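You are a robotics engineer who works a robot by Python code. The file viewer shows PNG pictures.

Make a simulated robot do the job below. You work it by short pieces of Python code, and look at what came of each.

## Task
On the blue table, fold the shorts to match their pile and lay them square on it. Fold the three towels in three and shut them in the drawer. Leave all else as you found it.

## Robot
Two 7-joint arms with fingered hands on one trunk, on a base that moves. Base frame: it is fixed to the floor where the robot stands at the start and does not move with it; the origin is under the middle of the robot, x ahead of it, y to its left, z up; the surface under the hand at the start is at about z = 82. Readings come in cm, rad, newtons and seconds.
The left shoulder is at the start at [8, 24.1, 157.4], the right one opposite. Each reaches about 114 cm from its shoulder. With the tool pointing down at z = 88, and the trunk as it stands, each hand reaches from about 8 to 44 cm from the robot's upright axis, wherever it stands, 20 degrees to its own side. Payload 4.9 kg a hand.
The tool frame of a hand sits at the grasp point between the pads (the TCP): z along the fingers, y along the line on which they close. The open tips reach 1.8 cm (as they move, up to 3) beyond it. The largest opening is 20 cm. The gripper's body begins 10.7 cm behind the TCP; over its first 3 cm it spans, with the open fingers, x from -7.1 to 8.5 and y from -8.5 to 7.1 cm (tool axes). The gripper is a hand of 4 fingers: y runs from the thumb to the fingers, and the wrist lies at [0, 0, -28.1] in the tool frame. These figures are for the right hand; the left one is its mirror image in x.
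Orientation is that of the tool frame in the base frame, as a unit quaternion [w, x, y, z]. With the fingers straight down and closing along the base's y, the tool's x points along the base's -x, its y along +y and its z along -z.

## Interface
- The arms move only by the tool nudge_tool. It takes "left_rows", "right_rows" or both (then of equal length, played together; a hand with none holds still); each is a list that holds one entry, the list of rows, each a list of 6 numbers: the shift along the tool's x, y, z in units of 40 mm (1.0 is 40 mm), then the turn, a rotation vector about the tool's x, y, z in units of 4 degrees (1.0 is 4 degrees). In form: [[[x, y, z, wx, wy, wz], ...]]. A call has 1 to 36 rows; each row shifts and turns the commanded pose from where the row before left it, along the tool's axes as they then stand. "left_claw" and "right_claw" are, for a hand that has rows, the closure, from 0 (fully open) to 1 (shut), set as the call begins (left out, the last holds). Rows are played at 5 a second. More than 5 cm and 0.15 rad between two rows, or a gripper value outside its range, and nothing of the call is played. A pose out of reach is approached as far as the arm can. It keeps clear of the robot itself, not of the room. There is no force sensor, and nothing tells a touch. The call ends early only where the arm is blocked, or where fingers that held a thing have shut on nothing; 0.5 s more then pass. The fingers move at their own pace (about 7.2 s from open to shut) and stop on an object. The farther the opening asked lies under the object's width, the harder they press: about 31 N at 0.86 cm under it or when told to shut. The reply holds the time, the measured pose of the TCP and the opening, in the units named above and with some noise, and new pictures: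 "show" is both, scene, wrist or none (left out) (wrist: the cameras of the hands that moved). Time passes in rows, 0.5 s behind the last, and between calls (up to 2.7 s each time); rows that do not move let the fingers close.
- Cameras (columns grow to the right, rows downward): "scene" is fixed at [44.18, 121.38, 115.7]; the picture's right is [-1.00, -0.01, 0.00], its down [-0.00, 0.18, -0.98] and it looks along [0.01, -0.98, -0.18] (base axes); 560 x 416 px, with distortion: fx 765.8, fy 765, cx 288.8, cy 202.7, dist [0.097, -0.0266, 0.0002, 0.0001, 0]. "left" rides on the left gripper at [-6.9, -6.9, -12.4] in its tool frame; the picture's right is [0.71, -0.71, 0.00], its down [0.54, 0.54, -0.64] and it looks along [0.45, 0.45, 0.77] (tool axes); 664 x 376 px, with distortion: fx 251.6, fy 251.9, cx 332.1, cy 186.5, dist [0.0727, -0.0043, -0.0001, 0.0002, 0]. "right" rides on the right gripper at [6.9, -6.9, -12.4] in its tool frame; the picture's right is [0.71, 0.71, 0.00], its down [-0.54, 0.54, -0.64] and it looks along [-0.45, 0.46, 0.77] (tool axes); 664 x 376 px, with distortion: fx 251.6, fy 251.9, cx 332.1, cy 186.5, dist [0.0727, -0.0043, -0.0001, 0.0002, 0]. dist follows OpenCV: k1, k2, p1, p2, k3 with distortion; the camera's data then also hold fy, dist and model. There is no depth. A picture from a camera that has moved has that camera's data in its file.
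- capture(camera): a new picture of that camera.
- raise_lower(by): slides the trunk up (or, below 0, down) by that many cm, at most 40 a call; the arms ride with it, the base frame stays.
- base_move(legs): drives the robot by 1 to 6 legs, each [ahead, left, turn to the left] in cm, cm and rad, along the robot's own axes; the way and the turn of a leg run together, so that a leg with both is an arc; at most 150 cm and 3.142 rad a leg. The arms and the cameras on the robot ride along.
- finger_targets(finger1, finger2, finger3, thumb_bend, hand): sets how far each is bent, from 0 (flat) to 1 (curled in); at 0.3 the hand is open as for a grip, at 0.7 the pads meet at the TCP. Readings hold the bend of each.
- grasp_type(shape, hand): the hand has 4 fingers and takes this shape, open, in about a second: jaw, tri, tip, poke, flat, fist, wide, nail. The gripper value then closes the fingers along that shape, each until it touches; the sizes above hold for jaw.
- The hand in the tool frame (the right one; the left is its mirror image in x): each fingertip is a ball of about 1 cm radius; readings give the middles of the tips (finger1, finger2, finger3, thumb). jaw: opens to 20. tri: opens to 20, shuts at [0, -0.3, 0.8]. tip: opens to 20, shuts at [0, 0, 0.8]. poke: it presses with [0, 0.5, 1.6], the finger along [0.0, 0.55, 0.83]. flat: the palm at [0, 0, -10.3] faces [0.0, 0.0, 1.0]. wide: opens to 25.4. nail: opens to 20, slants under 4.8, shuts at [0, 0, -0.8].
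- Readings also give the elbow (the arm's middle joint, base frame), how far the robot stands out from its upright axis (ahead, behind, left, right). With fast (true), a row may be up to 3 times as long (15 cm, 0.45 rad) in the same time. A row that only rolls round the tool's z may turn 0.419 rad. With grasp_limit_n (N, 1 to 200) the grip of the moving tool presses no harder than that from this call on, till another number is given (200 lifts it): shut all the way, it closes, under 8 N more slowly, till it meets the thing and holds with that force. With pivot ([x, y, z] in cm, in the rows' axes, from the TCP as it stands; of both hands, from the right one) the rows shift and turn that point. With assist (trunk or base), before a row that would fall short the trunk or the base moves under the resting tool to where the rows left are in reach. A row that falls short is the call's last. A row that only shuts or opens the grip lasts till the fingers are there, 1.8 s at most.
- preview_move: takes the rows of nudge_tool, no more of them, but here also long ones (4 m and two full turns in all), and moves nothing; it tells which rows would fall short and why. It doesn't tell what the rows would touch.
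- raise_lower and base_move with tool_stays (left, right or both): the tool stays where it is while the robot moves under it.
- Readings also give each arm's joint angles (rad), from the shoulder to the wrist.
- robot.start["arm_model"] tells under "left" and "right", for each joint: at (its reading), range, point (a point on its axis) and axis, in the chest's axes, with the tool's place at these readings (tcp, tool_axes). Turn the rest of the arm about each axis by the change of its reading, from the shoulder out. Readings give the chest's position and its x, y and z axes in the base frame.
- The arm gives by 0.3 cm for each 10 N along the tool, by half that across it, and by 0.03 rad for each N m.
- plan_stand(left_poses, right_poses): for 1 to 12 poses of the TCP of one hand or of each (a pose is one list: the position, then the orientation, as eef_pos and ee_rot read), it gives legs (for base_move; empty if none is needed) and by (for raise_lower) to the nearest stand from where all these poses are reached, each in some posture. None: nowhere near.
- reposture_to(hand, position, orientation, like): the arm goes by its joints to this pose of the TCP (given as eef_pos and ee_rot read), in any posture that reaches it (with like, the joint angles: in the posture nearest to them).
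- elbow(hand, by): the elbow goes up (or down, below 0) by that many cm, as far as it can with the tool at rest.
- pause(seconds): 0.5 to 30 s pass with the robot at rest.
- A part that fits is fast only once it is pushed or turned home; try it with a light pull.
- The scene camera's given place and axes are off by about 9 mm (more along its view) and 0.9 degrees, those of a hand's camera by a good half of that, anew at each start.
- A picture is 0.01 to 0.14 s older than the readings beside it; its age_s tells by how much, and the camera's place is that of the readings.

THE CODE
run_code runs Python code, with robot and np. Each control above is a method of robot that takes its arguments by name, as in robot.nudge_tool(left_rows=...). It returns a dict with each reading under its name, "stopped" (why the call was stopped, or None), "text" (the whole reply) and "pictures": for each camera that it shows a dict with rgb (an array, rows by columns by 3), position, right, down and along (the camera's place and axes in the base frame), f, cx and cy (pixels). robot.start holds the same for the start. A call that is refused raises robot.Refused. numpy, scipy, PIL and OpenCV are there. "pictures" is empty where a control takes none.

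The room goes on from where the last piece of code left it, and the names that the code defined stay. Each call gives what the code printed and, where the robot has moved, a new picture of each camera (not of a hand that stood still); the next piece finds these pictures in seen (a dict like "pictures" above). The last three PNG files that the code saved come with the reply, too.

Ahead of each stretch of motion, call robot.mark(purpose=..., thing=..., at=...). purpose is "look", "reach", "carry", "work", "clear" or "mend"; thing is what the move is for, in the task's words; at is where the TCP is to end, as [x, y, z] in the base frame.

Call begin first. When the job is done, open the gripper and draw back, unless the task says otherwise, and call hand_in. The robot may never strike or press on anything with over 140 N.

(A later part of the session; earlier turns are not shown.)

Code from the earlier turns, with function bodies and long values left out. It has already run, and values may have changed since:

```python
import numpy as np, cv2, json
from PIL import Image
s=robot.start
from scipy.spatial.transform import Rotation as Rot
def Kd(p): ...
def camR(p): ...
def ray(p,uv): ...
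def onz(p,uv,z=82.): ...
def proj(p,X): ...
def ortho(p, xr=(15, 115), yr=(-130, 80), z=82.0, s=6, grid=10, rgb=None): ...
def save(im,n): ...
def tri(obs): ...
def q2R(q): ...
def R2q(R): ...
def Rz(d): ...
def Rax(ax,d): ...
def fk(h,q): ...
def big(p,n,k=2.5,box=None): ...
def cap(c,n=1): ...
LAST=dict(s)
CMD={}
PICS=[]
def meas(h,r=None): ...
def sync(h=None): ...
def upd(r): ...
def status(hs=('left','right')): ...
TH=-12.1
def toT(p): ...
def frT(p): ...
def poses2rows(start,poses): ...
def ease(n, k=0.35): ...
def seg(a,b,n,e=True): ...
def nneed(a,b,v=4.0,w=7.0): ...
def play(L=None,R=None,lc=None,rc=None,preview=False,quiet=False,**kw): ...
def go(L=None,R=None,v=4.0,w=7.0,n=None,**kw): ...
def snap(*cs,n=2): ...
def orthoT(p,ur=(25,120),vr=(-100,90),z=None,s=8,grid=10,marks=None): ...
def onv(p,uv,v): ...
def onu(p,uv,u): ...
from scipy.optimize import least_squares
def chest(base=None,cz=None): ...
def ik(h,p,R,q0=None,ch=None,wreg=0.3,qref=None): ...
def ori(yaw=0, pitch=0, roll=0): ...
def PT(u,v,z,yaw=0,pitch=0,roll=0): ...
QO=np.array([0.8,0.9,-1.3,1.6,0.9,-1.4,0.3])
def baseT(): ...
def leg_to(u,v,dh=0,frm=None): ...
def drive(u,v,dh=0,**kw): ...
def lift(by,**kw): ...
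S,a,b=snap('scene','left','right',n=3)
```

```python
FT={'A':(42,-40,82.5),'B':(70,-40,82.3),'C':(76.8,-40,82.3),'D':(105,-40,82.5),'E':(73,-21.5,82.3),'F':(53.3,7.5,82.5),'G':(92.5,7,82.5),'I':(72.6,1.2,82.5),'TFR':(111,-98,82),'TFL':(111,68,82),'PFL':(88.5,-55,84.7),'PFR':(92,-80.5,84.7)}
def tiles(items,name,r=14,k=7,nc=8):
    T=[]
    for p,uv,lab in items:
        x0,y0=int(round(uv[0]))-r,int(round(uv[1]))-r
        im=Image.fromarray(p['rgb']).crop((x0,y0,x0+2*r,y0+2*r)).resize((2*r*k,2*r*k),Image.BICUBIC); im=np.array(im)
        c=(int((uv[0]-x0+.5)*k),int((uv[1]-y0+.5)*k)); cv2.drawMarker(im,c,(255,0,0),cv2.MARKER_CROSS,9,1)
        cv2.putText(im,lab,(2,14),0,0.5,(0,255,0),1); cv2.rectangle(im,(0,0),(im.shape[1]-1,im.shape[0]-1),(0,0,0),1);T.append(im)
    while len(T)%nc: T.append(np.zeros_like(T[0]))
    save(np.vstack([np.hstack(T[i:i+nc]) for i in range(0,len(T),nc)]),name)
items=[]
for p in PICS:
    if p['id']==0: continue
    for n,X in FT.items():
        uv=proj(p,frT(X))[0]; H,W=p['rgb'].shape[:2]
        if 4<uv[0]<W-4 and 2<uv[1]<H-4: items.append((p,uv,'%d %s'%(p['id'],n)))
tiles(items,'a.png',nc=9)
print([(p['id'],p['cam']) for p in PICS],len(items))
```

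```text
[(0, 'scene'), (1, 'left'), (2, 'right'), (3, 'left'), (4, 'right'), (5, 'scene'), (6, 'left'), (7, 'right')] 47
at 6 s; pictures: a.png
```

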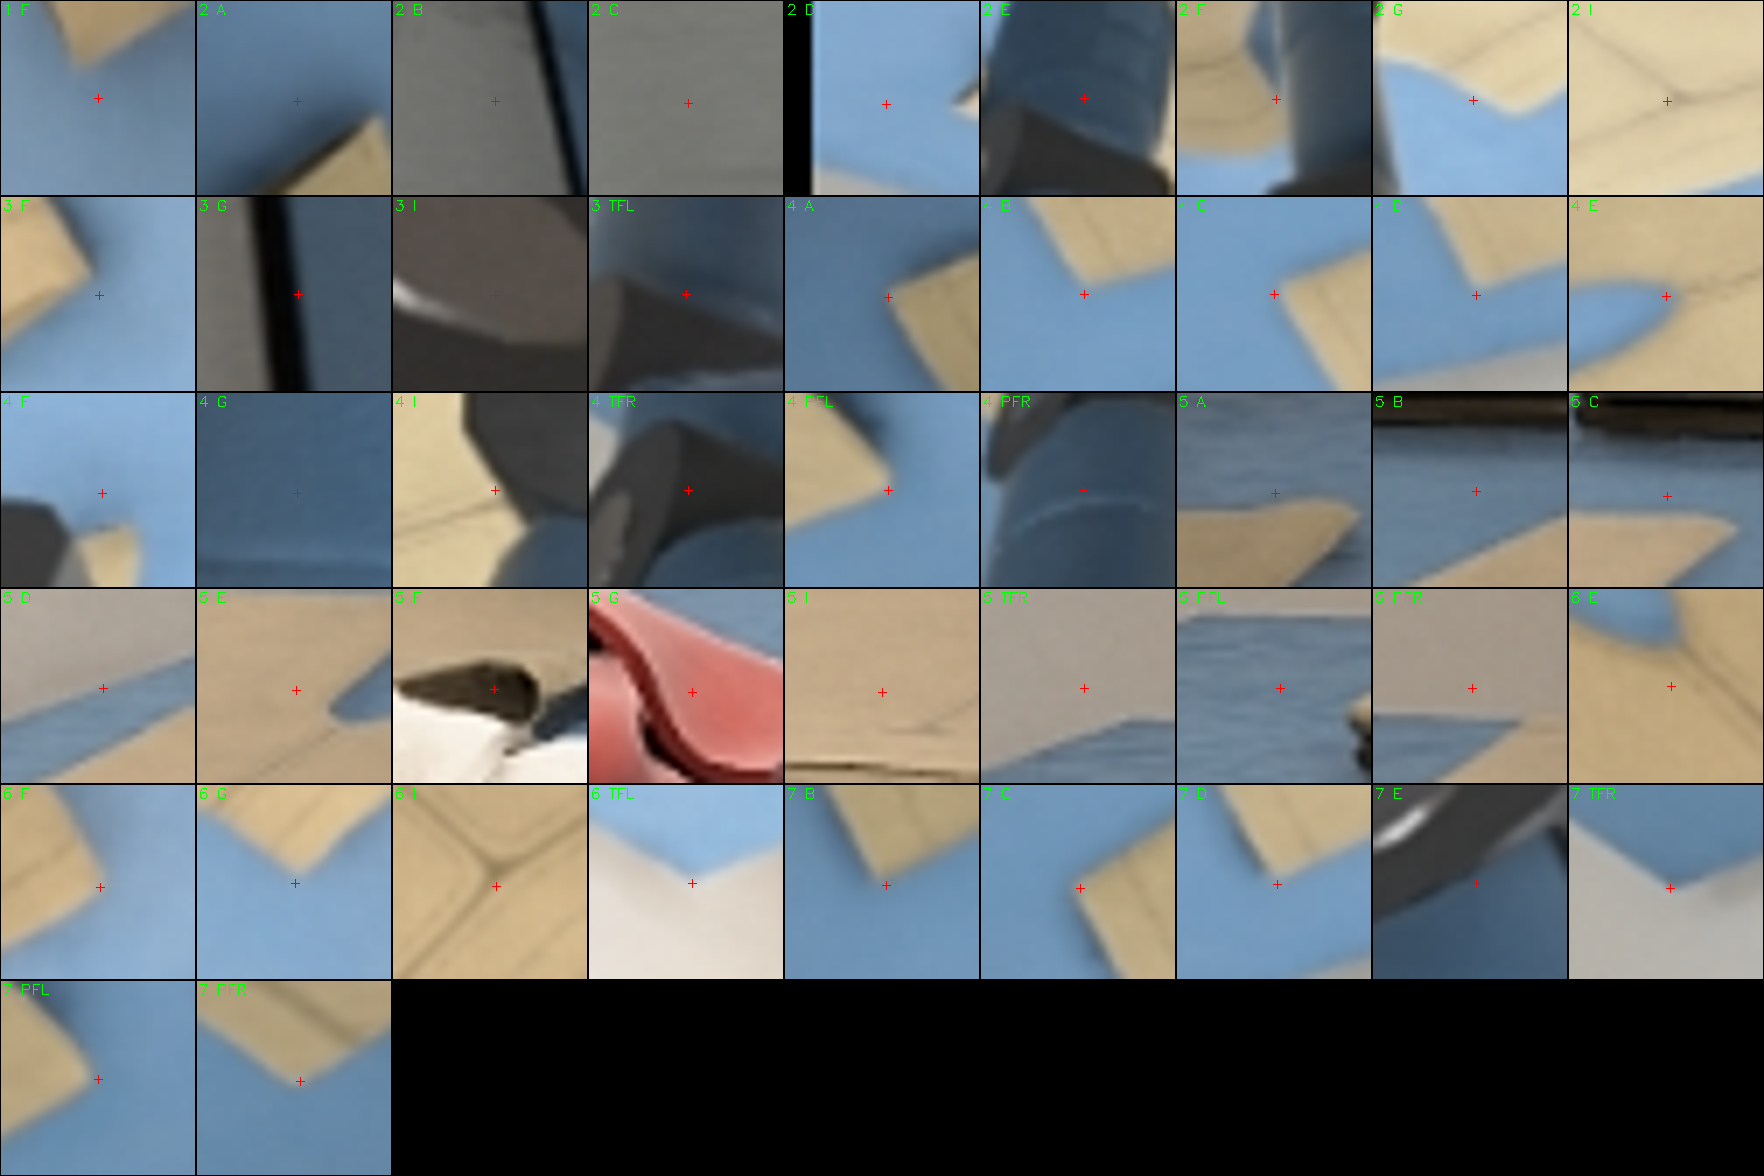

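```python
off={(1,'F'):(-18,-26),(2,'A'):(82,14),(2,'D'):(67,3),(2,'G'):(43,16),(2,'I'):(15,-1),(3,'F'):(-5,-22),(4,'A'):(0,-2),(4,'B'):(5,-5),(4,'C'):(4,-11),(4,'D'):(3,-4),(4,'E'):(18,2),(4,'PFL'):(8,-7),(5,'A'):(86,21),(5,'C'):(73,31),(5,'E'):(38,33),(5,'TFR'):(46,30),(5,'PFL'):(70,20),(5,'PFR'):(53,30),(6,'E'):(9,-40),(6,'F'):(4,-5),(6,'G'):(6,-6),(6,'I'):(1,-15),(6,'TFL'):(6,-3),(7,'B'):(-4,1),(7,'C'):(-7,0),(7,'D'):(-3,-3),(7,'TFR'):(3,3),(7,'PFL'):(-4,3),(7,'PFR'):(-3,6)}
OBS=[(i,n,proj(PICS[i],frT(FT[n]))[0]+np.array(o)/7) for (i,n),o in off.items()]
def tipw(st,h,i,dz=0):
    p,R=meas(h,st); t=np.array(st[h+'_fingertips'][i])+[0,0,dz]; return p+R@t
KNOWN=[(0,tipw(s,h,i,1.0),np.array(uv)/6-.5+[170,160]) for h,i,uv in (('left',0,(210,153)),('left',1,(603,217)),('left',2,(1036,150)),('right',2,(700,82)),('right',0,(1310,80)))]
CAL={c:np.zeros(6) for c in('scene','left','right')}
def corr(p,cal=None):
    if 'raw' in p: p=p['raw']
    d=(cal or CAL)[p['cam']]; R=camR(p); R2=Rot.from_rotvec(np.radians(d[3:])).as_matrix()@R
    q=dict(p); q['raw']=p; q['position']=np.array(p['position'])+d[:3]@R; q['right'],q['down'],q['along']=R2; return q
from scipy.ndimage import map_coordinates
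TB=np.array([82.,0,36.3,111.,-97.7,68.5]) # z, angle, u0,u1,v0,v1
def edgepts(p,tb=None):
    tb=TB if tb is None else tb; pc=corr(p); out=[]
    im=p['rgb'].astype(float); bl=(im[...,2]-im[...,0])/(im.sum(2)+30); H,W=bl.shape
    for e in range(4):
        if e==0 and toT(p['position'])[0]<38: continue
        if e==3 and p['cam']=='scene': continue
        for t in np.arange(0.02,0.99,0.02):
            def P(t,d=0):
                if e<2: X=[tb[2+e]+d*(1 if e==0 else -1),tb[4]+t*(tb[5]-tb[4]),tb[0]]
                else: X=[tb[2]+t*(tb[3]-tb[2]),tb[2+e]+d*(1 if e==2 else -1),tb[0]]
                return proj(pc,frT(X))[0]
            a=P(t);tn=P(t+.002)-a
            if not(8<a[0]<W-8 and 8<a[1]<H-8) or np.linalg.norm(tn)>50: continue
            n=np.array([-tn[1],tn[0]])/np.linalg.norm(tn)
            if n@(P(t,1)-a)<0: n=-n
            if p['cam']!='scene' and FM[p['cam']][int(a[1]),int(a[0])]: continue
            ss=np.arange(-7,7.01,.25); pr=map_coordinates(bl,(a[None]+ss[:,None]*n).T[::-1],order=1)
            lum=map_coordinates(im.sum(2),(a[None]+ss[:,None]*n).T[::-1],order=1)
            lo,hi=pr[:8].mean(),pr[-8:].mean()
            if hi<0.09 or lo>0.02 or pr[:8].std()>0.01 or pr[-8:].std()>0.012 or lum[:8].mean()<200: continue
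            d=map_coordinates(im[...,2]-im[...,0],(a[None]+ss[:,None]*n).T[::-1],order=1); lo,hi=d[:8].mean(),d[-8:].mean()
            k=np.argmax(d>(lo+hi)/2); 
            if k==0: continue
            sp=ss[k-1]+.25*((lo+hi)/2-d[k-1])/(d[k]-d[k-1]); out.append((p['id'],e,a+sp*n))
    return out
FM={}
for c in('left','right'):
    m=np.zeros((376,664),np.uint8)
    for poly in ([(0,376),(5,90),(70,0),(205,0),(222,376)],[(664,376),(664,0),(475,0),(470,376)],[(190,376),(222,222),(270,222),(270,376)],[(405,376),(405,222),(450,222),(485,376)],[(0,376),(0,295),(664,295),(664,376)]): cv2.fillPoly(m,[np.array(poly)],1)
    FM[c]=m>0
FM['right'][:, :55]=False; FM['right'][:,640:]=False
EDG=[]
def ba(verbose=True):
    names=sorted({n for _,n,_ in OBS if n not in('TFR','TFL')})
    def unpack(x): return {c:x[6*i:6*i+6] for i,c in enumerate(('scene','left','right'))},x[18:24],dict(zip(names,x[24:].reshape(-1,3)))
    def f(x):
        cal,tb,pts=unpack(x); pc={i:corr(PICS[i],cal) for i in {o[0] for o in OBS+KNOWN+EDG}}; Rt=Rz(TH+tb[1])
        pts=dict(pts);pts['TFR']=toT(Rt@[tb[3],tb[4],tb[0]]);pts['TFL']=toT(Rt@[tb[3],tb[5],tb[0]])
        r=[cal['scene']/[.6,.6,.9,.6,.6,.6],cal['left']/[.35,.35,.5,.35,.35,.35],cal['right']/[.35,.35,.5,.35,.35,.35],[(tb[0]-82)/.7]]
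        for i,n,uv in OBS: r.append((proj(pc[i],frT(pts[n]))[0]-uv)/1.0)
        for i,X,uv in KNOWN: r.append((proj(pc[i],X)[0]-uv)/1.0)
        for n in names: r.append((pts[n]-FT[n])/5)
        for i in {o[0] for o in EDG}:
            E=[o for o in EDG if o[0]==i]; uv=np.array([o[2] for o in E]); e=np.array([o[1] for o in E])
            rr=ray(pc[i],uv)@Rt; o=pc[i]['position']@Rt
            for k in set(e):
                A=np.array([tb[2+k],0,tb[0]]) if k<2 else np.array([0,tb[2+k],tb[0]]); d=np.array([0,1,0]) if k<2 else np.array([1,0,0])
                n=np.cross(A-o,d);n/=np.linalg.norm(n); r.append(rr[e==k]@n*pc[i]['f']/1.5)
        return np.concatenate([np.ravel(a) for a in r])
    x0=np.r_[CAL['scene'],CAL['left'],CAL['right'],TB,np.ravel([FT[n] for n in names])]
    r=least_squares(f,x0,loss='soft_l1'); cal,tb,pts=unpack(r.x); CAL.update(cal); TB[:]=tb
    sd=np.sqrt(np.diag(np.linalg.inv(r.jac.T@r.jac)))
    if verbose:
        print({k:v.round(2) for k,v in cal.items()},'table',tb.round(2),'sd',sd[18:24].round(2),'rms',np.sqrt(np.mean(r.fun**2)).round(2)); print({k:v.round(1).tolist() for k,v in pts.items()})
    return pts
np.set_printoptions(suppress=True,linewidth=200)
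ba()
EDG=sum([edgepts(p) for p in PICS if p['id']!=0],[]); print(len(EDG),[(i,e,sum(1 for o in EDG if o[:2]==(i,e))) for i in range(8) for e in range(4) if any(o[:2]==(i,e) for o in EDG)])
pts=ba()
```

```text
Traceback (most recent call last):
  File "code13", line 70, in <module>
    ba()
    ~~^^
  File "code13", line 65, in ba
    sd=np.sqrt(np.diag(np.linalg.inv(r.jac.T@r.jac)))
                       ~~~~~~~~~~~~~^^^^^^^^^^^^^^^
numpy.linalg.LinAlgError: Singular matrix
at 6 s; pictures: none, as the robot has not moved
```

```python
np.set_printoptions(suppress=True,linewidth=200)
TB[:]=[82.,0,36.3,111.,-97.7,68.5]
EDG=sum([edgepts(p) for p in PICS if p['id']!=0],[]); print(len(EDG),[(i,e,sum(1 for o in EDG if o[:2]==(i,e))) for i in range(8) for e in range(4) if any(o[:2]==(i,e) for o in EDG)])
pts=ba()
EDG=sum([edgepts(p) for p in PICS if p['id']!=0],[]); print(len(EDG))
pts=ba()
for i,n,uv in OBS:
    if n in pts: print(i,n,(proj(corr(PICS[i]),frT(pts[n]))[0]-uv).round(1),end='; ')
for i,X,uv in KNOWN: print((proj(corr(PICS[i]),X)[0]-uv).round(1))
S=corr(PICS[5]);print('floor line',toT(onz(corr(PICS[0]),[(400,321),(430,323),(550,331)],0)))
vb=toT(onz(corr(PICS[0]),[(430,323)],0))[0,1];print('room corner',onv(S,[(261,120)],vb))
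```

```text
106 [(1, 0, 9), (2, 0, 2), (2, 1, 2), (3, 3, 2), (4, 1, 14), (4, 2, 6), (5, 1, 15), (5, 2, 11), (6, 0, 1), (6, 1, 9), (6, 3, 6), (7, 1, 13), (7, 2, 16)]
{'scene': array([-0.41,  0.09,  1.06, -0.3 ,  0.44, -0.18]), 'left': array([-0.  ,  0.34,  0.11,  0.32, -0.23,  0.49]), 'right': array([-0.31, -0.49, -0.64,  0.2 ,  0.16, -0.12])} table [ 81.79  -0.09  35.95 111.53 -98.79  70.74] sd [0.26 0.2  0.19 0.53 0.62 0.9 ] rms 0.32
{'A': [41.2, -40.1, 82.6], 'B': [69.4, -40.1, 82.2], 'C': [76.1, -40.2, 82.2], 'D': [104.1, -40.2, 82.8], 'E': [73.0, -21.2, 82.1], 'F': [53.3, 7.8, 83.0], 'G': [92.1, 7.7, 83.1], 'I': [72.9, 1.6, 82.3], 'PFL': [87.8, -55.1, 84.9], 'PFR': [92.1, -81.5, 84.4]}
117
{'scene': array([-0.41,  0.08,  1.07, -0.29,  0.43, -0.18]), 'left': array([-0.01,  0.35,  0.1 ,  0.31, -0.25,  0.48]), 'right': array([-0.32, -0.48, -0.63,  0.19,  0.16, -0.13])} table [ 81.79  -0.1   35.95 111.51 -98.76  70.82] sd [0.26 0.19 0.18 0.52 0.63 0.65] rms 0.31
{'A': [41.2, -40.1, 82.6], 'B': [69.4, -40.1, 82.2], 'C': [76.1, -40.1, 82.2], 'D': [104.1, -40.2, 82.8], 'E': [73.0, -21.2, 82.1], 'F': [53.3, 7.8, 83.0], 'G': [92.1, 7.7, 83.1], 'I': [72.9, 1.6, 82.3], 'PFL': [87.8, -55.1, 84.9], 'PFR': [92.1, -81.5, 84.4]}
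1 F [ 0.  -0.1]; 2 A [-0. -0.]; 2 D [ 0. -0.]; 2 G [-0.5  0.1]; 2 I [ 0.4 -0.1]; 3 F [-0.   0.1]; 4 A [-0.  -0.3]; 4 B [0.1 0.1]; 4 C [-0.2  0.4]; 4 D [-0.1 -0. ]; 4 E [-0.1 -0. ]; 4 PFL [-0.6  0.6]; 5 A [-0.3 -0.1]; 5 C [-0.3 -0. ]; 5 E [1.5 0.4]; 5 PFL [-0.1  0.2]; 5 PFR [ 0. -0.]; 6 E [-0.4  0.9]; 6 F [ 0.3 -0.1]; 6 G [ 0.4 -0.2]; 6 I [-0.3  0.1]; 7 B [-0.1 -0. ]; 7 C [-0.1 -0.5]; 7 D [0.1 0.1]; 7 PFL [ 0.2 -0.5]; 7 PFR [ 0. -0.]; [-0.1  0.4]
[ 0.1 -0.2]
[-0.9 -0.1]
[ 1.2 -0.2]
[-0.4  0.1]
floor line [[  47.15062859 -218.45543735    0.        ]
 [  33.51099936 -218.77007164    0.        ]
 [ -18.42296575 -220.3592312     0.        ]]
room corner [[ 113.19710541 -218.77007164   92.59139143]]
at 6 s; pictures: none, as the robot has not moved
```

```python
ZT=81.8
_snap0=snap
def snap(*cs,n=2):
    o=_snap0(*cs,n=n); return [corr(p) for p in o] if isinstance(o,list) else corr(o)
def jpath(h,q1,n=9):
    q0=np.array(LAST[h+'_joint angles']);cp,cR=chest()
    for t in np.linspace(0,1,n):
        a,b,pts=fk(h,q0+(q1-q0)*t); print('  ',toT(cR@a+cp).round(),'z',toT(cR@b[:,2]).round(2),'el',toT(cR@pts[3]+cp).round())
for h,T in(('left',PT(82,3,104)),('right',PT(84,-38,104))):
    q,e,er,m,el=ik(h,*T,q0=QO,qref=QO);print(h,q.round(2),e,m,toT(el));jpath(h,q)
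go(PT(82,3,104),PT(84,-38,104),preview=True)
```

```text
left [ 0.77  1.14 -1.74  1.69  1.12 -1.47  0.98] 0.00036035462560807995 0.5387564956911599 [ 56.12494155  34.86999903 138.08102654]
   [ 54.  -6. 117.] z [ 0. -0. -1.] el [ 23. -33. 143.]
   [ 78.  -7. 136.] z [ 0.58 -0.14 -0.8 ] el [ 36. -32. 144.]
   [ 90.  -4. 162.] z [ 0.92 -0.15 -0.36] el [ 47. -27. 145.]
   [ 90.  -8. 184.] z [ 0.98 -0.22  0.04] el [ 56. -19. 146.]
   [ 87. -19. 191.] z [ 0.91 -0.39  0.15] el [ 63. -10. 145.]
   [ 89. -29. 181.] z [ 0.84 -0.53 -0.06] el [ 66.   1. 144.]
   [ 94. -30. 157.] z [ 0.74 -0.47 -0.47] el [ 67.  13. 143.]
   [ 94. -17. 129.] z [ 0.47 -0.23 -0.85] el [ 63.  25. 140.]
   [ 82.   3. 104.] z [-0.  0. -1.] el [ 56.  35. 138.]
right [ 0.84  1.15 -1.72  1.63  1.13 -1.46  0.84] 0.0003174448068651911 0.544818214887838 [ 54.04249706 -66.02616041 138.28782272]
   [ 52. -47. 116.] z [-0.01  0.   -1.  ] el [ 23. -72. 128.]
   [ 46. -34. 107.] z [-0.21  0.35 -0.91] el [ 17. -62. 120.]
   [ 46. -17. 108.] z [-0.28  0.63 -0.73] el [ 17. -50. 114.]
   [ 50.  -3. 114.] z [-0.28  0.78 -0.56] el [ 23. -40. 112.]
   [ 57.   5. 121.] z [-0.25  0.82 -0.51] el [ 33. -35. 114.]
   [ 64.   8. 125.] z [-0.19  0.79 -0.59] el [ 44. -36. 117.]
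   [ 72.   3. 122.] z [-0.1   0.65 -0.76] el [ 53. -43. 123.]
   [ 81. -11. 113.] z [ 0.    0.38 -0.93] el [ 56. -54. 130.]
   [ 84. -38. 104.] z [-0.  0. -1.] el [ 54. -66. 138.]
right hand would fall short: row 6, 7, 8, 9, 10 (row 6: joint 1, 6 at its end (1 is at the shoulder); short by 3.7 cm and 0.017 rad; another posture of the arm reaches the last pose; with assist the robot looks for a place from which the rows are in reach)
left fingertips at the last pose, as now bent (base frame): [[78.4, -24.8, 103.4], [91.5, -16.3, 103.4], [83.0, -3.3, 103.3], [69.9, -11.7, 103.3]]
right fingertips at the last pose, as now bent (base frame): [[76.4, -44.0, 103.2], [84.8, -57.0, 103.3], [71.9, -65.4, 103.3], [63.4, -52.4, 103.2]]
at 6 s; pictures: scene
```

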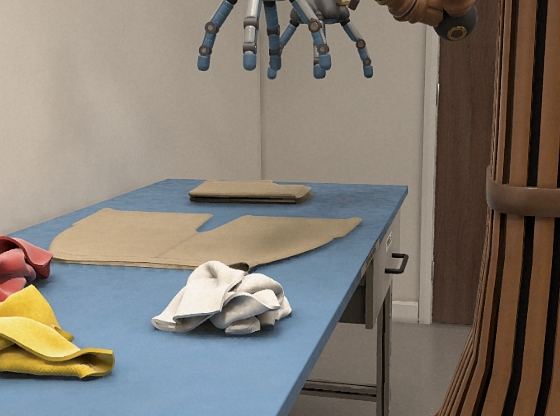

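```python
def repost(h,T,q0=QO):
    q,e,er,m,el=ik(h,*T,q0=q0,qref=q0)
    try:
        r=upd(robot.reposture_to(hand=h,position=[float(x) for x in T[0]],orientation=R2q(T[1]),like=[float(x) for x in q]))
    except robot.Refused as ex:
        print('refused',ex); return False
    sync(h); status((h,)); print(r['text'][:200]); return True
T=PT(76,4,101)
robot.mark(purpose='reach',thing='shorts',at=T[0].round(1).tolist())
ok=repost('left',T)
```

```text
left pos [ 75.15 -12.06 101.  ] T [ 76.01   3.96 101.  ] err [0. 0. 0.] rot err deg 0.0 w 19.99 q [0.902, 1.031, -1.794, 1.831, 0.997, -1.517, 1.012] elbow [57.5, 25.6, 133.6]
t 22.2 stopped None base [12.73, -17.31, -0.211] chest [13.22, -17.38, 157.37]
clock: 22.2
left_eef_pos: [75.15, -12.06, 101.0]
left_ee_rot: [0.0, 0.777, 0.63, -0.002]
left_gripper_width: 19.99
left_shape: jaw
left_bend: [0.3, 0.3, 0.3, 0.3]
left_fingertips: [[-11.06, 0.02, 0.87
at 22 s; pictures: scene, left
```

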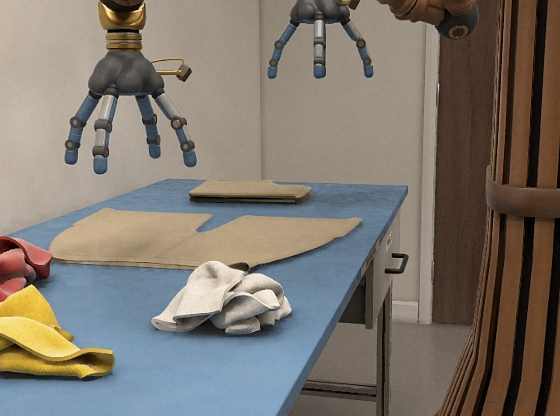

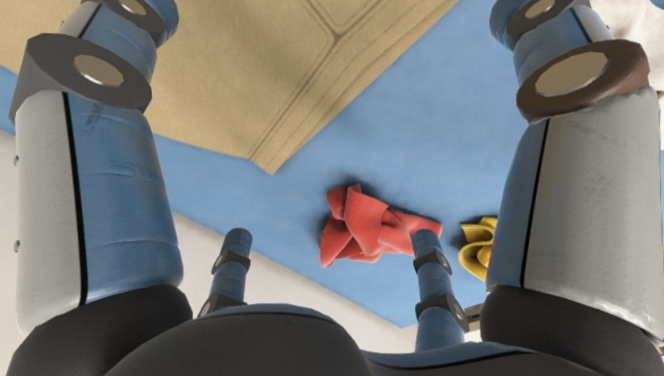

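```python
a=snap('left',n=3)
T=PT(78,-38,101)
robot.mark(purpose='reach',thing='shorts',at=T[0].round(1).tolist())
ok=repost('right',T)
if ok:
    lift(-19,tool_stays='both')
    S,a,b=snap('scene','left','right',n=3)
```

```text
right pos [ 68.3  -53.51 101.04] T [ 78.   -38.   101.04] err [0. 0. 0.] rot err deg 0.0 w 19.99 q [0.974, 1.035, -1.768, 1.785, 1.009, -1.513, 0.88] elbow [33.5, -76.2, 133.9]
t 32.2 stopped None base [12.72, -17.31, -0.211] chest [13.43, -17.37, 157.41]
clock: 32.2
left_eef_pos: [75.16, -12.03, 101.0]
left_ee_rot: [0.0, 0.777, 0.63, -0.002]
left_gripper_width: 19.99
left_shape: jaw
left_bend: [0.3, 0.3, 0.3, 0.3]
left_fingertips: [[-11.06, 0.02, 0.87
left pos [ 75.14 -11.98 101.08] T [ 75.98   4.04 101.08] err [0. 0. 0.] rot err deg 0.0 w 19.99 q [0.871, 1.213, -1.532, 2.032, 1.264, -1.756, 1.129] elbow [61.4, 27.0, 122.9]
right pos [ 68.31 -53.5  101.1 ] T [ 78.01 -37.99 101.1 ] err [0. 0. 0.] rot err deg 0.0 w 19.99 q [0.946, 1.222, -1.52, 1.977, 1.267, -1.749, 0.993] elbow [36.0, -79.4, 123.3]
t 35.6 stopped None base [12.72, -17.31, -0.211] chest [13.38, -17.36, 138.4]
at 36 s; pictures: scene, right
```

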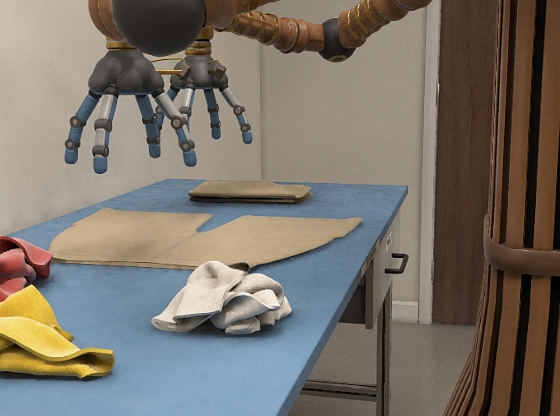

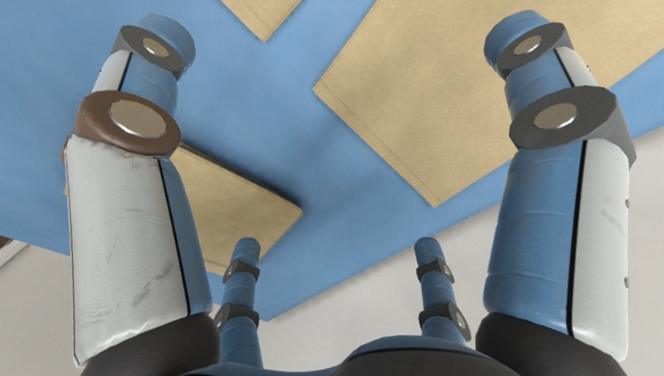

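```python
for h in('left','right'):
    r=upd(robot.grasp_type(shape='tip',hand=h)); print(h,r[h+'_fingertips'],r[h+'_bend'],r[h+'_gripper_width'])
a2,b2=snap('left','right',n=2)
save(np.vstack([orthoT(a,(68,114),(-50,20),z=82.5,s=16,grid=5),orthoT(b,(68,114),(-50,20),z=82.5,s=16,grid=5)]),'a.png')
```

```text
left [[-14.38, 0.07, -1.19], [0.04, 11.02, 0.78], [14.39, 0.0, -1.09], [0.0, -10.97, 0.74]] [0.0, 0.3, 0.0, 0.3] 19.99
right [[14.36, 0.01, -1.24], [-0.03, 10.88, 0.79], [-14.4, -0.02, -1.19], [0.08, -10.96, 0.8]] [0.0, 0.3, 0.0, 0.3] 19.99
at 37 s; pictures: scene, a.png
```

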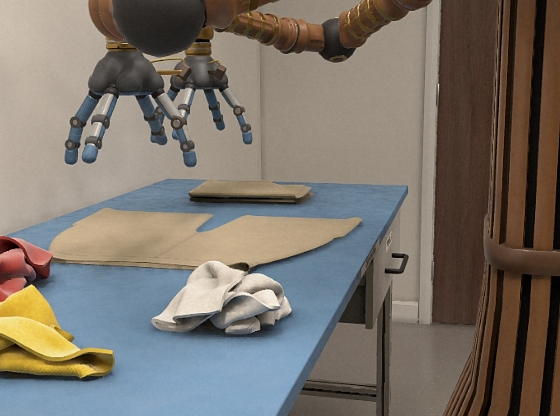

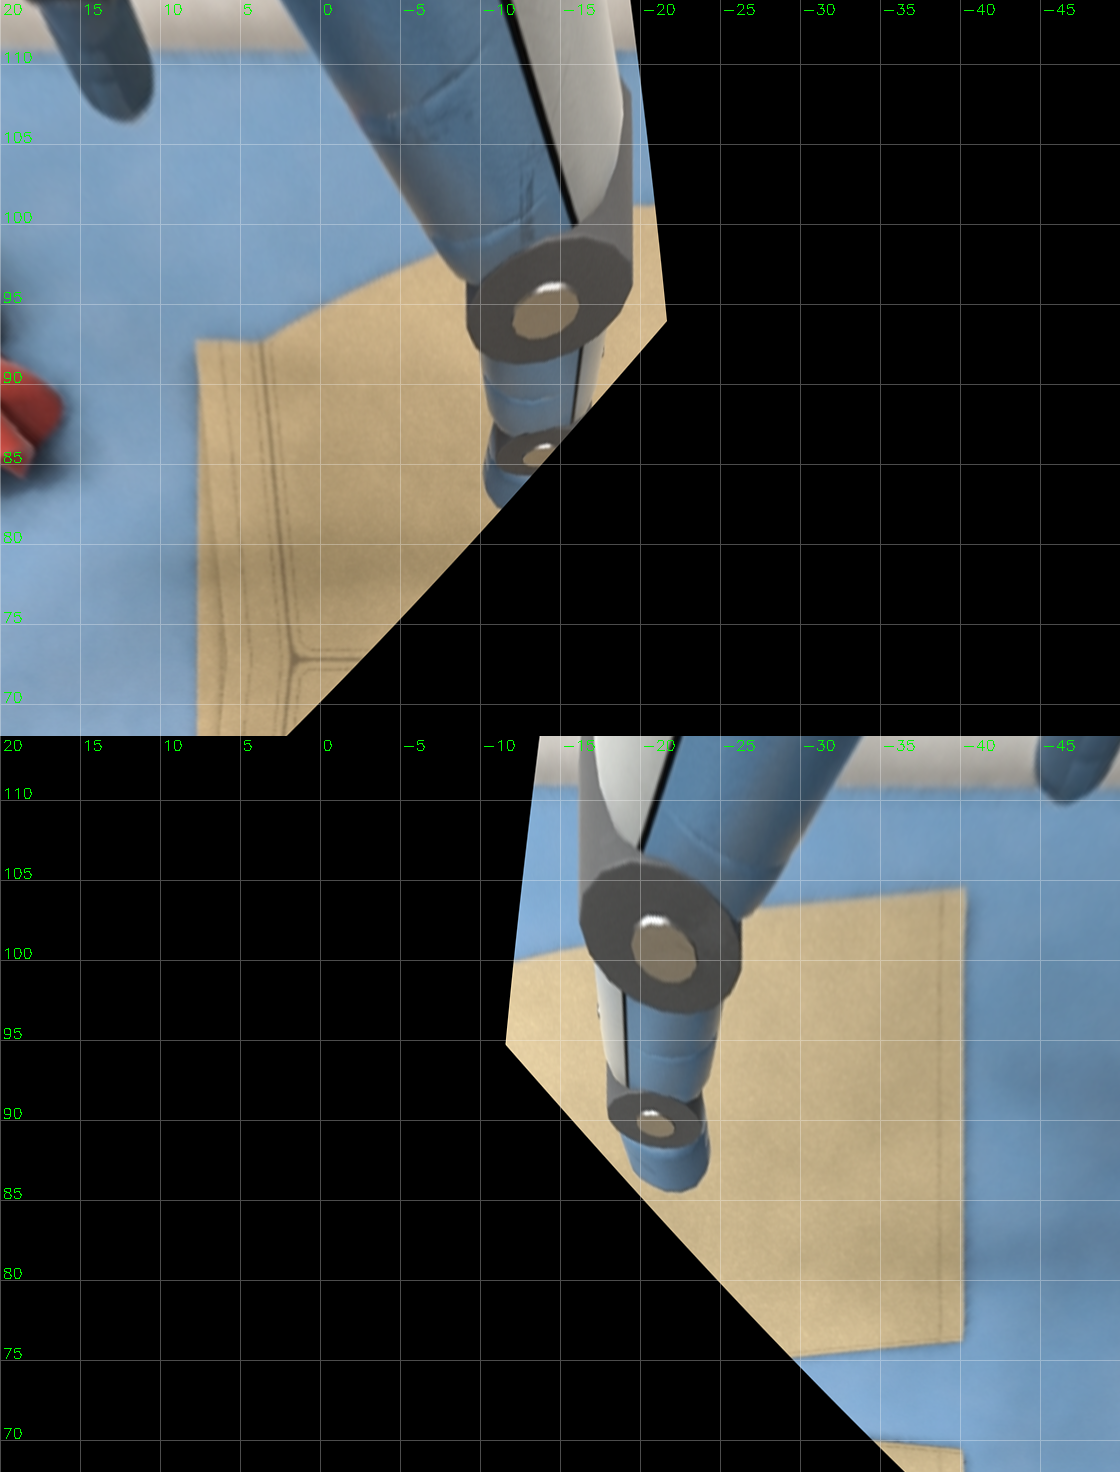

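```python
def okprev(L=None,R=None):
    import io,contextlib
    with contextlib.redirect_stdout(io.StringIO()): r=play(L,R,preview=True)
    bad='fall short' in r['text']
    if bad: print('PREVIEW:',r['text'][:600])
    return not bad
def do(L=None,R=None,force=False,**kw):
    if okprev(L,R) or force: return play(L,R,**kw)
def move(L=None,R=None,v=4.0,w=7.0,n=None,**kw):
    if n is None: n=max([nneed(CMD[h],t,v,w) for h,t in (('left',L),('right',R)) if t is not None])+1
    return do(seg(CMD['left'],L,n) if L is not None else None, seg(CMD['right'],R,n) if R is not None else None,**kw)
def mark(purpose,thing,T): robot.mark(purpose=purpose,thing=thing,at=[round(float(x),1) for x in (T[0] if isinstance(T,tuple) else T)])
def cl(w): return float(np.clip(1-w/20.,0,1))
TL=PT(92.7,-1.4,88,18);TR=PT(101.7,-35.8,88,7)
mark('reach','shorts',TR)
r=move(TL,TR,n=26,lc=cl(4.5),rc=cl(4.5))
print(LAST['left_fingertips'],LAST['right_fingertips'],LAST['left_bend'])
S,a,b=snap('scene','left','right',n=2)
```

```text
left pos [ 90.39 -20.86  87.87] T [92.75 -1.45 87.87] err [ 0.04 -0.06 -0.13] rot err deg 0.5 w 4.51 q [0.522, 1.147, -1.527, 1.36, 1.134, -1.52, 1.152] elbow [65.9, 13.1, 120.1]
right pos [ 91.91 -56.39  87.97] T [101.69 -35.87  87.97] err [-0.03 -0.07 -0.03] rot err deg 0.5 w 4.6 q [0.447, 1.22, -1.487, 0.972, 1.223, -1.436, 0.412] elbow [51.2, -65.1, 123.3]
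t 43.1 stopped None base [12.73, -17.31, -0.211] chest [13.56, -17.4, 138.3]
[[-14.61, -0.1, -1.26], [0.01, 3.19, 0.84], [14.62, -0.05, -1.31], [-0.05, -3.16, 0.81]] [[14.47, -0.04, -1.09], [-0.03, 3.23, 0.87], [-14.44, 0.01, -1.09], [0.1, -3.33, 0.83]] [0.0, 0.61, 0.0, 0.61]
at 43 s; pictures: scene, right, left
```

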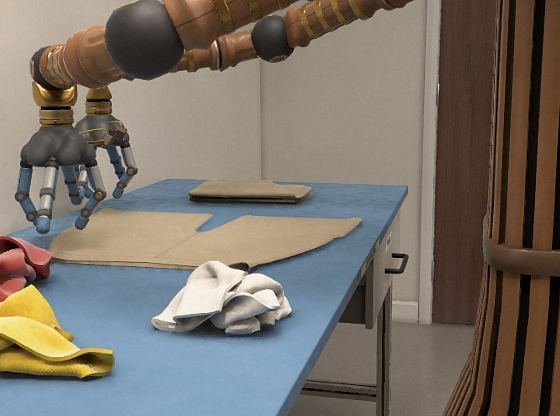

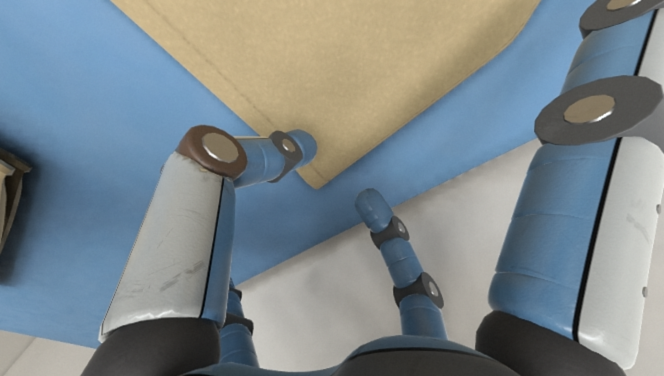

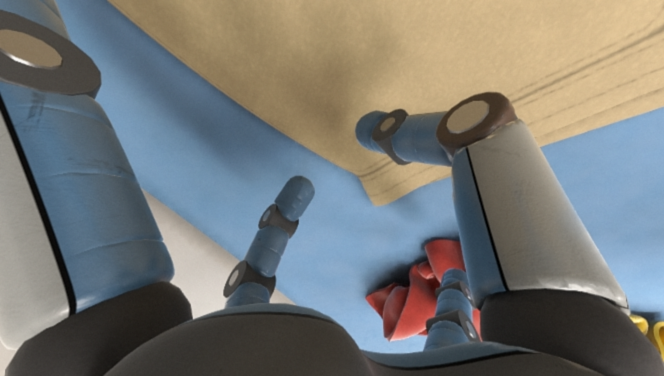

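```python
def circ(im,p,X,rad,col,k,box):
    X=np.array(X);uv=proj(p,X)[0]; d=np.linalg.norm(X-p['position']); e=np.linalg.norm(proj(p,X+rad*np.array(p['right']))[0]-uv)
    cv2.circle(im,(int((uv[0]-box[0]+.5)*k),int((uv[1]-box[1]+.5)*k)),max(2,int(e*k)),col,1)
def overlay(p,pts=(),k=3,box=None,tips=True):
    H,W=p['rgb'].shape[:2]; box=box or (0,0,W,H)
    im=np.array(Image.fromarray(p['rgb']).crop(box).resize((int((box[2]-box[0])*k),int((box[3]-box[1])*k)),Image.LANCZOS))
    if tips:
        for h in ('left','right'):
            for i in range(4): circ(im,p,tipw(p['state'],h,i),1.0,(0,255,0),k,box)
    for X in pts: circ(im,p,X,0.25,(255,0,0),k,box)
    return im
def down(h,z): return [np.r_[tipw(LAST,h,i)[:2],z] for i in(1,3)]
box=(220,70,450,260)
save(np.hstack([overlay(a,down('left',82.3),3.5,box),overlay(b,down('right',82.3),3.5,box)]),'a.png')
save(np.hstack([orthoT(a,(82,108),(-14,12),z=82.6,s=30,grid=5,marks=[toT(x) for x in down('left',82)]),orthoT(b,(86,112),(-48,-22),z=82.6,s=30,grid=5,marks=[toT(x) for x in down('right',82)])]),'b.png')
```

```text
at 43 s; pictures: a.png, b.png
```

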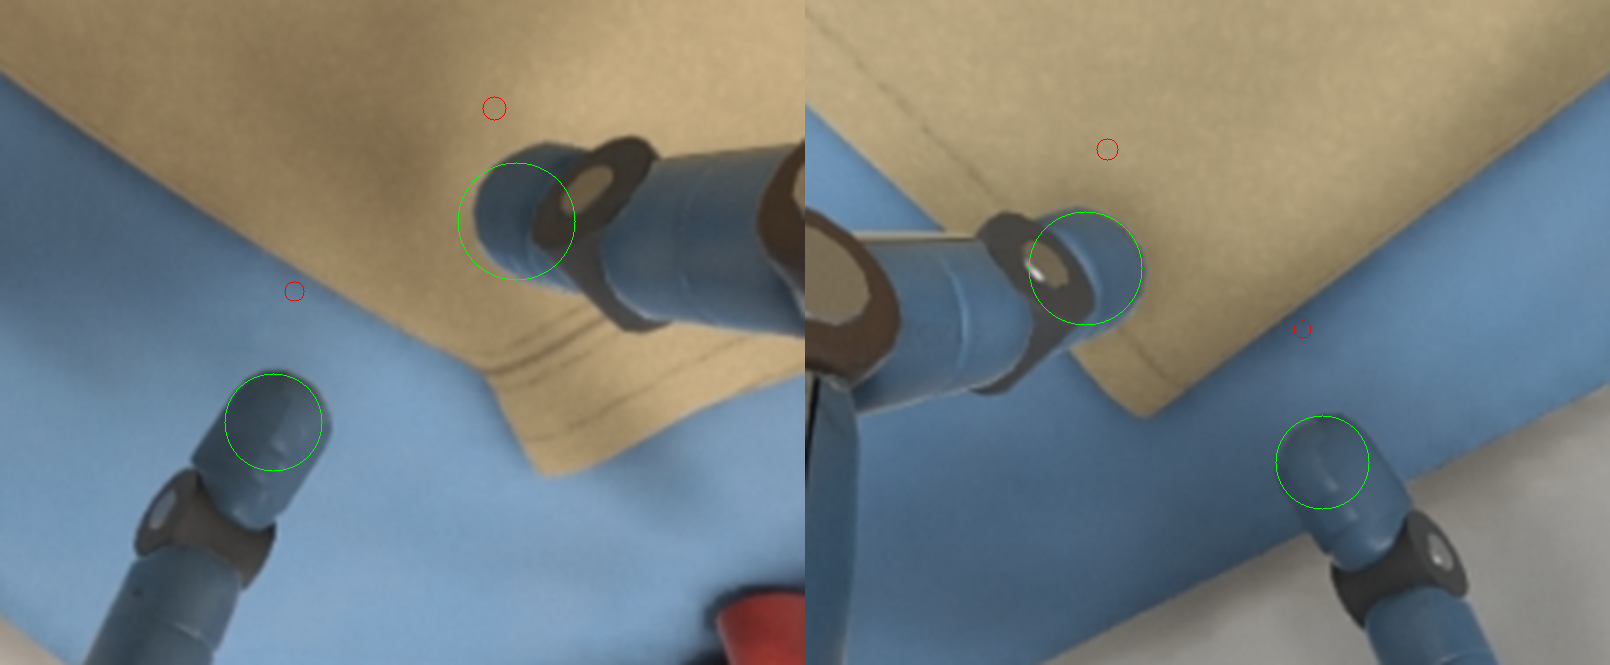

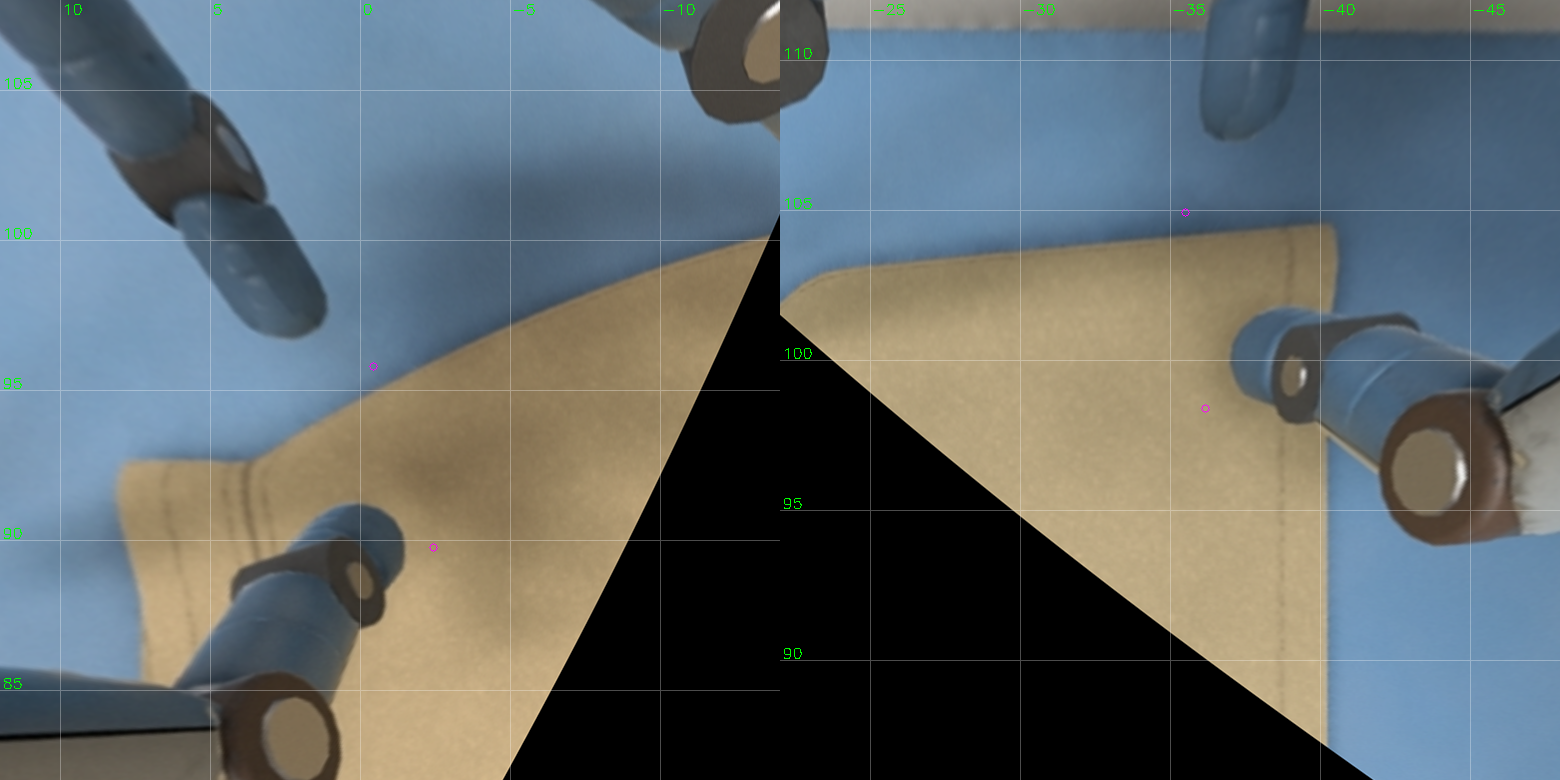

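```python
def shift(h,du=0,dv=0,dz=0,z=None):
    p=CMD[h][0]+frT([du,dv,dz]); 
    if z is not None: p[2]=z
    return (p,CMD[h][1])
def tipsT(h): return np.array([toT(tipw(LAST,h,i)) for i in(1,3)]).round(2).tolist()
TL=shift('left',z=83.55);TR=shift('right',du=.15,z=83.55)
mark('reach','shorts',TR)
r=move(TL,TR,n=6)
print(tipsT('left'),tipsT('right'),LAST['left_fingertips'],LAST['right_fingertips'])
```

```text
left pos [ 90.29 -20.87  83.94] T [92.66 -1.48 83.94] err [-0.06 -0.07  0.39] rot err deg 0.4 w 4.58 q [0.499, 1.11, -1.548, 1.283, 1.121, -1.463, 1.114] elbow [65.3, 12.0, 118.5]
right pos [ 91.94 -56.42  83.93] T [101.72 -35.89  83.93] err [-0.14 -0.07  0.38] rot err deg 0.5 w 4.67 q [0.396, 1.176, -1.48, 0.855, 1.206, -1.384, 0.354] elbow [51.8, -62.8, 121.5]
t 44.8 stopped None base [12.71, -17.31, -0.213] chest [13.22, -17.32, 138.32]
[[95.69, -0.5, 83.09], [89.76, -2.49, 83.27]] [[104.93, -35.55, 83.05], [98.64, -36.23, 83.26]] [[-14.61, -0.1, -1.26], [0.01, 3.19, 0.84], [14.62, -0.05, -1.31], [-0.08, -3.07, 0.68]] [[14.47, -0.04, -1.09], [-0.03, 3.23, 0.87], [-14.44, 0.01, -1.09], [0.04, -3.1, 0.68]]
at 45 s; pictures: scene, right, left
```

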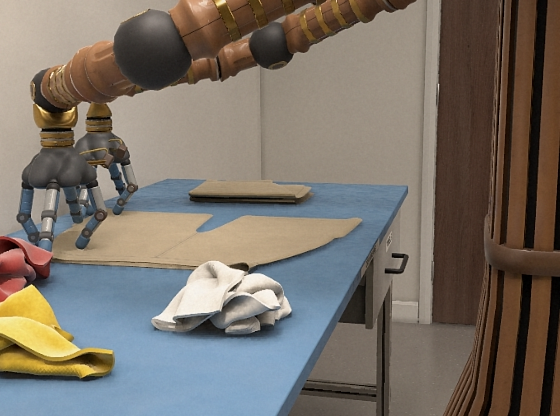

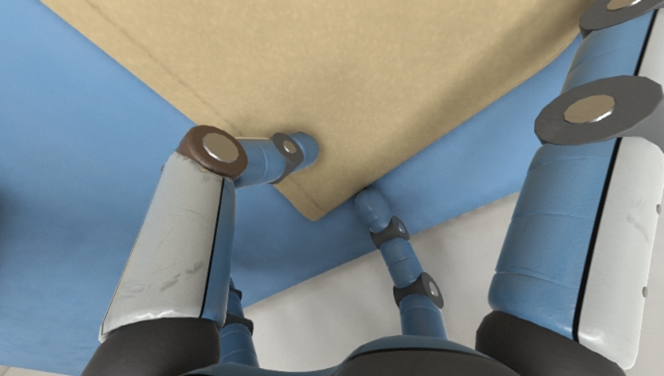

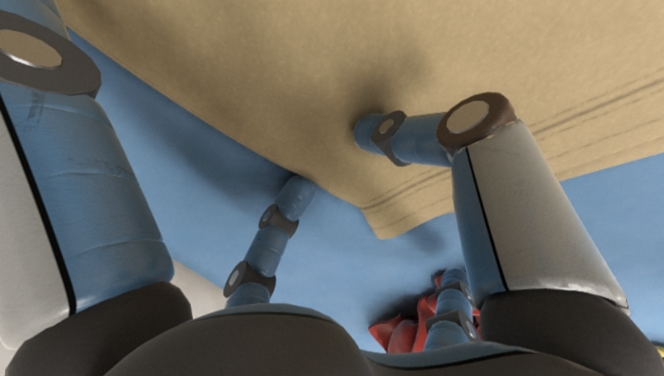

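```python
ZT=82.0
TL=shift('left',z=83.72);TR=shift('right',z=83.72)
mark('reach','shorts',TR)
r=play([TL]*10,[TR]*10,lc=1,rc=1)
print(tipsT('left'),tipsT('right'),LAST['left_fingertips'],LAST['right_fingertips'])
S,a,b=snap('scene','left','right',n=2)
save(np.hstack([overlay(a,[],3.5,box,False),overlay(b,[],3.5,box,False)]),'a.png')
```

```text
left pos [ 90.37 -20.9   83.74] T [92.74 -1.49 83.74] err [ 0.02 -0.1   0.02] rot err deg 0.3 w 1.79 q [0.501, 1.108, -1.55, 1.288, 1.115, -1.463, 1.119] elbow [65.3, 12.1, 118.4]
right pos [ 92.08 -56.4   83.74] T [101.86 -35.85  83.74] err [-0.   -0.05  0.02] rot err deg 0.3 w 1.77 q [0.403, 1.175, -1.482, 0.869, 1.201, -1.381, 0.363] elbow [51.6, -63.0, 121.4]
t 47.3 stopped None base [12.72, -17.31, -0.213] chest [13.46, -17.38, 138.25]
[[92.21, -1.67, 83.43], [90.42, -2.19, 83.28]] [[101.46, -35.9, 83.38], [99.56, -36.13, 83.32]] [[-13.17, -0.02, -0.24], [-0.01, -0.56, 0.31], [13.55, 0.03, -0.47], [0.04, -2.43, 0.46]] [[13.95, -0.01, -0.68], [-0.01, -0.4, 0.36], [-13.9, 0.04, -0.67], [-0.01, -2.32, 0.42]]
at 47 s; pictures: scene, right, left, a.png
```

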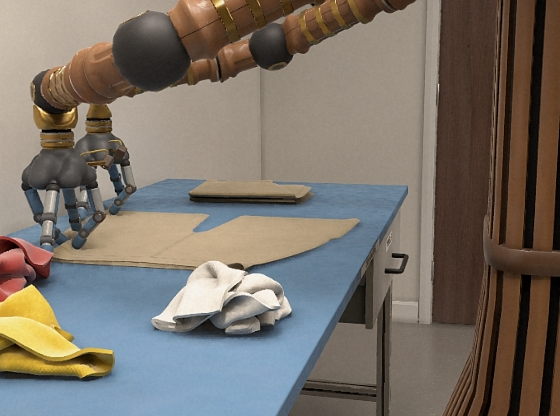

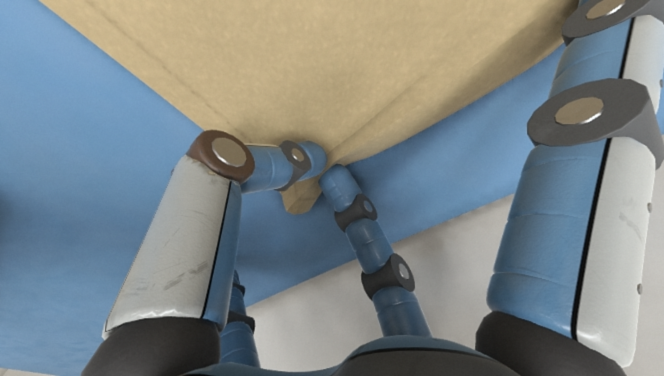

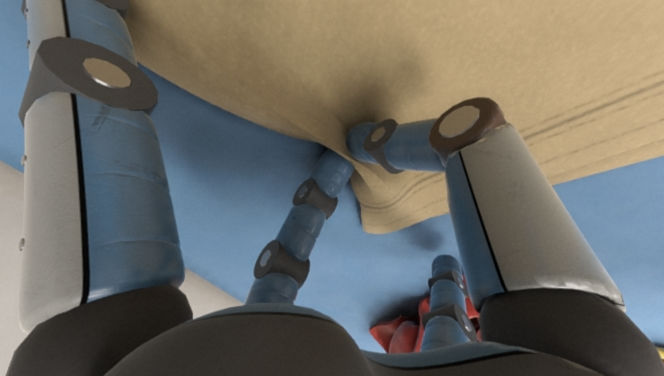

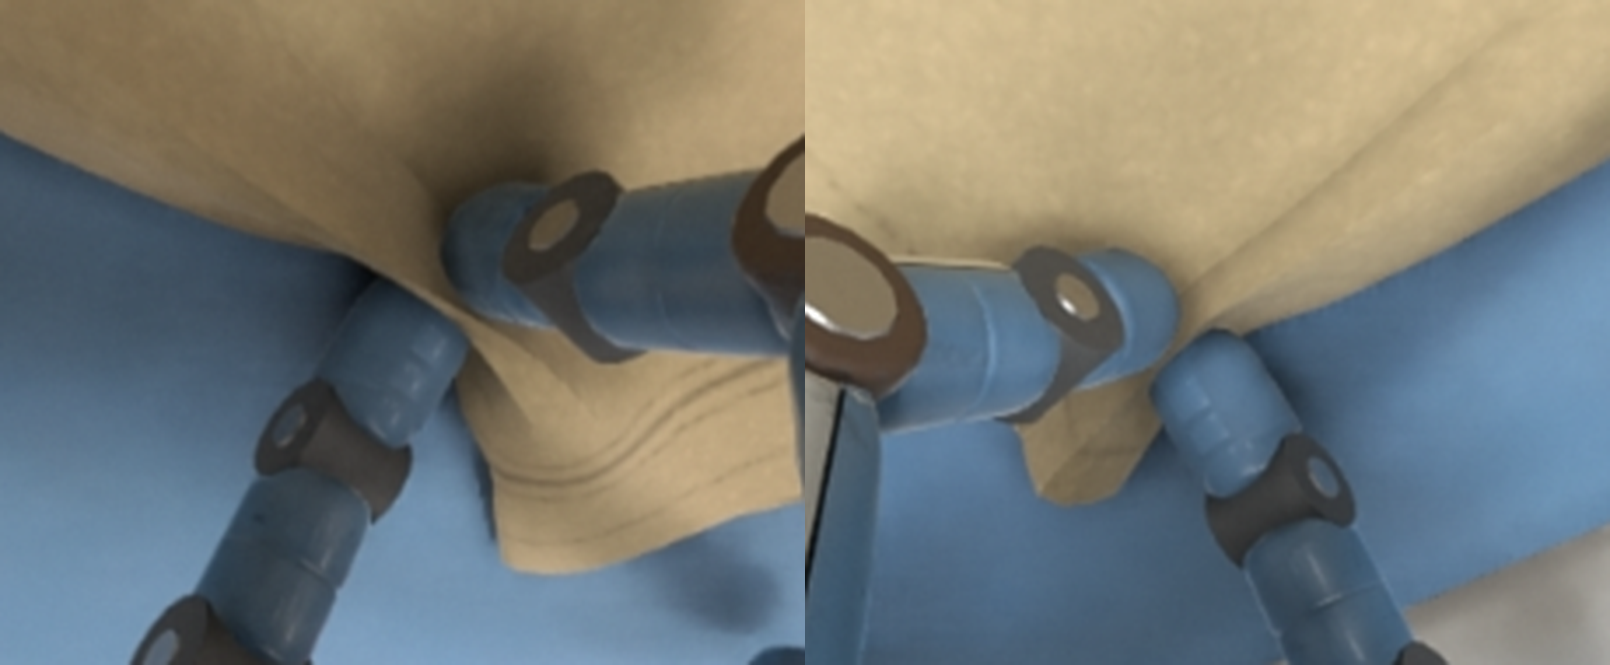

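```python
def pinch_off(h):
    t=np.array(LAST[h+'_fingertips']); return (t[1]+t[3])/2
def pinchT(h):
    p,R=meas(h); return toT(p+R@pinch_off(h))
def PP(off,u,v,z,yaw=0,pitch=0,roll=0):
    R=ori(yaw,pitch,roll); return (frT([u,v,z])-R@off,R)
def arc(n,e=1.4):
    th=np.linspace(0,np.pi,400); x=np.sign(np.cos(th))*np.abs(np.cos(th))**(2/e); z=np.abs(np.sin(th))**(2/e)
    d=np.r_[0,np.cumsum(np.hypot(np.diff(x),np.diff(z)))]; f=ease(n,.5)*d[-1]
    return (1-np.interp(f,d,x))/2,np.interp(f,d,z)
def foldpath(h,end,H,y0,y1,p1,n=30,r1=0):
    off=pinch_off(h); p0=toT(CMD[h][0]+CMD[h][1]@off); f,z=arc(n); end=np.array(end)
    return [PP(off,*(p0+(end-p0)*a+[0,0,H*b]),y0+(y1-y0)*a,p1*np.clip(2*a-.5,0,1),r1*np.clip(2*a-.5,0,1)) for a,b in zip(f,z)]
print(pinchT('left'),pinchT('right'))
for p1 in(0,10,20):
    PL=foldpath('left',(55.6,-2,84.3),14,18,-18,p1);PR=foldpath('right',(46.7,-36,84.3),21,7,-7,p1)
    print(p1,okprev(PL,PR))
```

```text
[91.31416313 -1.93141106 83.35483773] [100.50843329 -36.01856318  83.34785962]
0 True
PREVIEW: right hand would fall short: row 22, 23, 24, 25, 27 (row 22: joint 4 at its end (1 is at the shoulder); short by 1.9 cm and 0.0 rad; the last pose is in reach with the trunk moved by 5.0 cm; with assist the robot looks for a place from which the rows are in reach)
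left fingertips at the last pose, as now bent (base frame): [[48.6, -25.6, 84.0], [54.8, -14.1, 84.3], [61.8, -2.7, 85.9], [53.2, -13.1, 83.8]]
right fingertips at the last pose, as now bent (base frame): [[43.7, -32.5, 85.4], [39.0, -45.4, 84.2], [34.8, -58.4, 84.9], [37.1, -44.7, 83.8]]
10 False
PREVIEW: right hand would fall short: row 20, 21, 22, 23, 24, 25, 26, 27 (row 20: joint 4 at its end (1 is at the shoulder); short by 2.6 cm and 0.035 rad; the last pose is in reach with the trunk moved by 5.0 cm; with assist the robot looks for a place from which the rows are in reach)
left fingertips at the last pose, as now bent (base frame): [[48.7, -25.6, 83.5], [54.7, -14.0, 84.5], [61.4, -2.6, 86.8], [53.2, -13.1, 83.6]]
right fingertips at the last pose, as now bent (base frame): [[43.4, -32.4, 85.9], [39.0, -45.4, 84.4], [34.6, -58.4, 84.8], [37.2, -44.7, 83.7]]
20 False
at 47 s; pictures: scene
```

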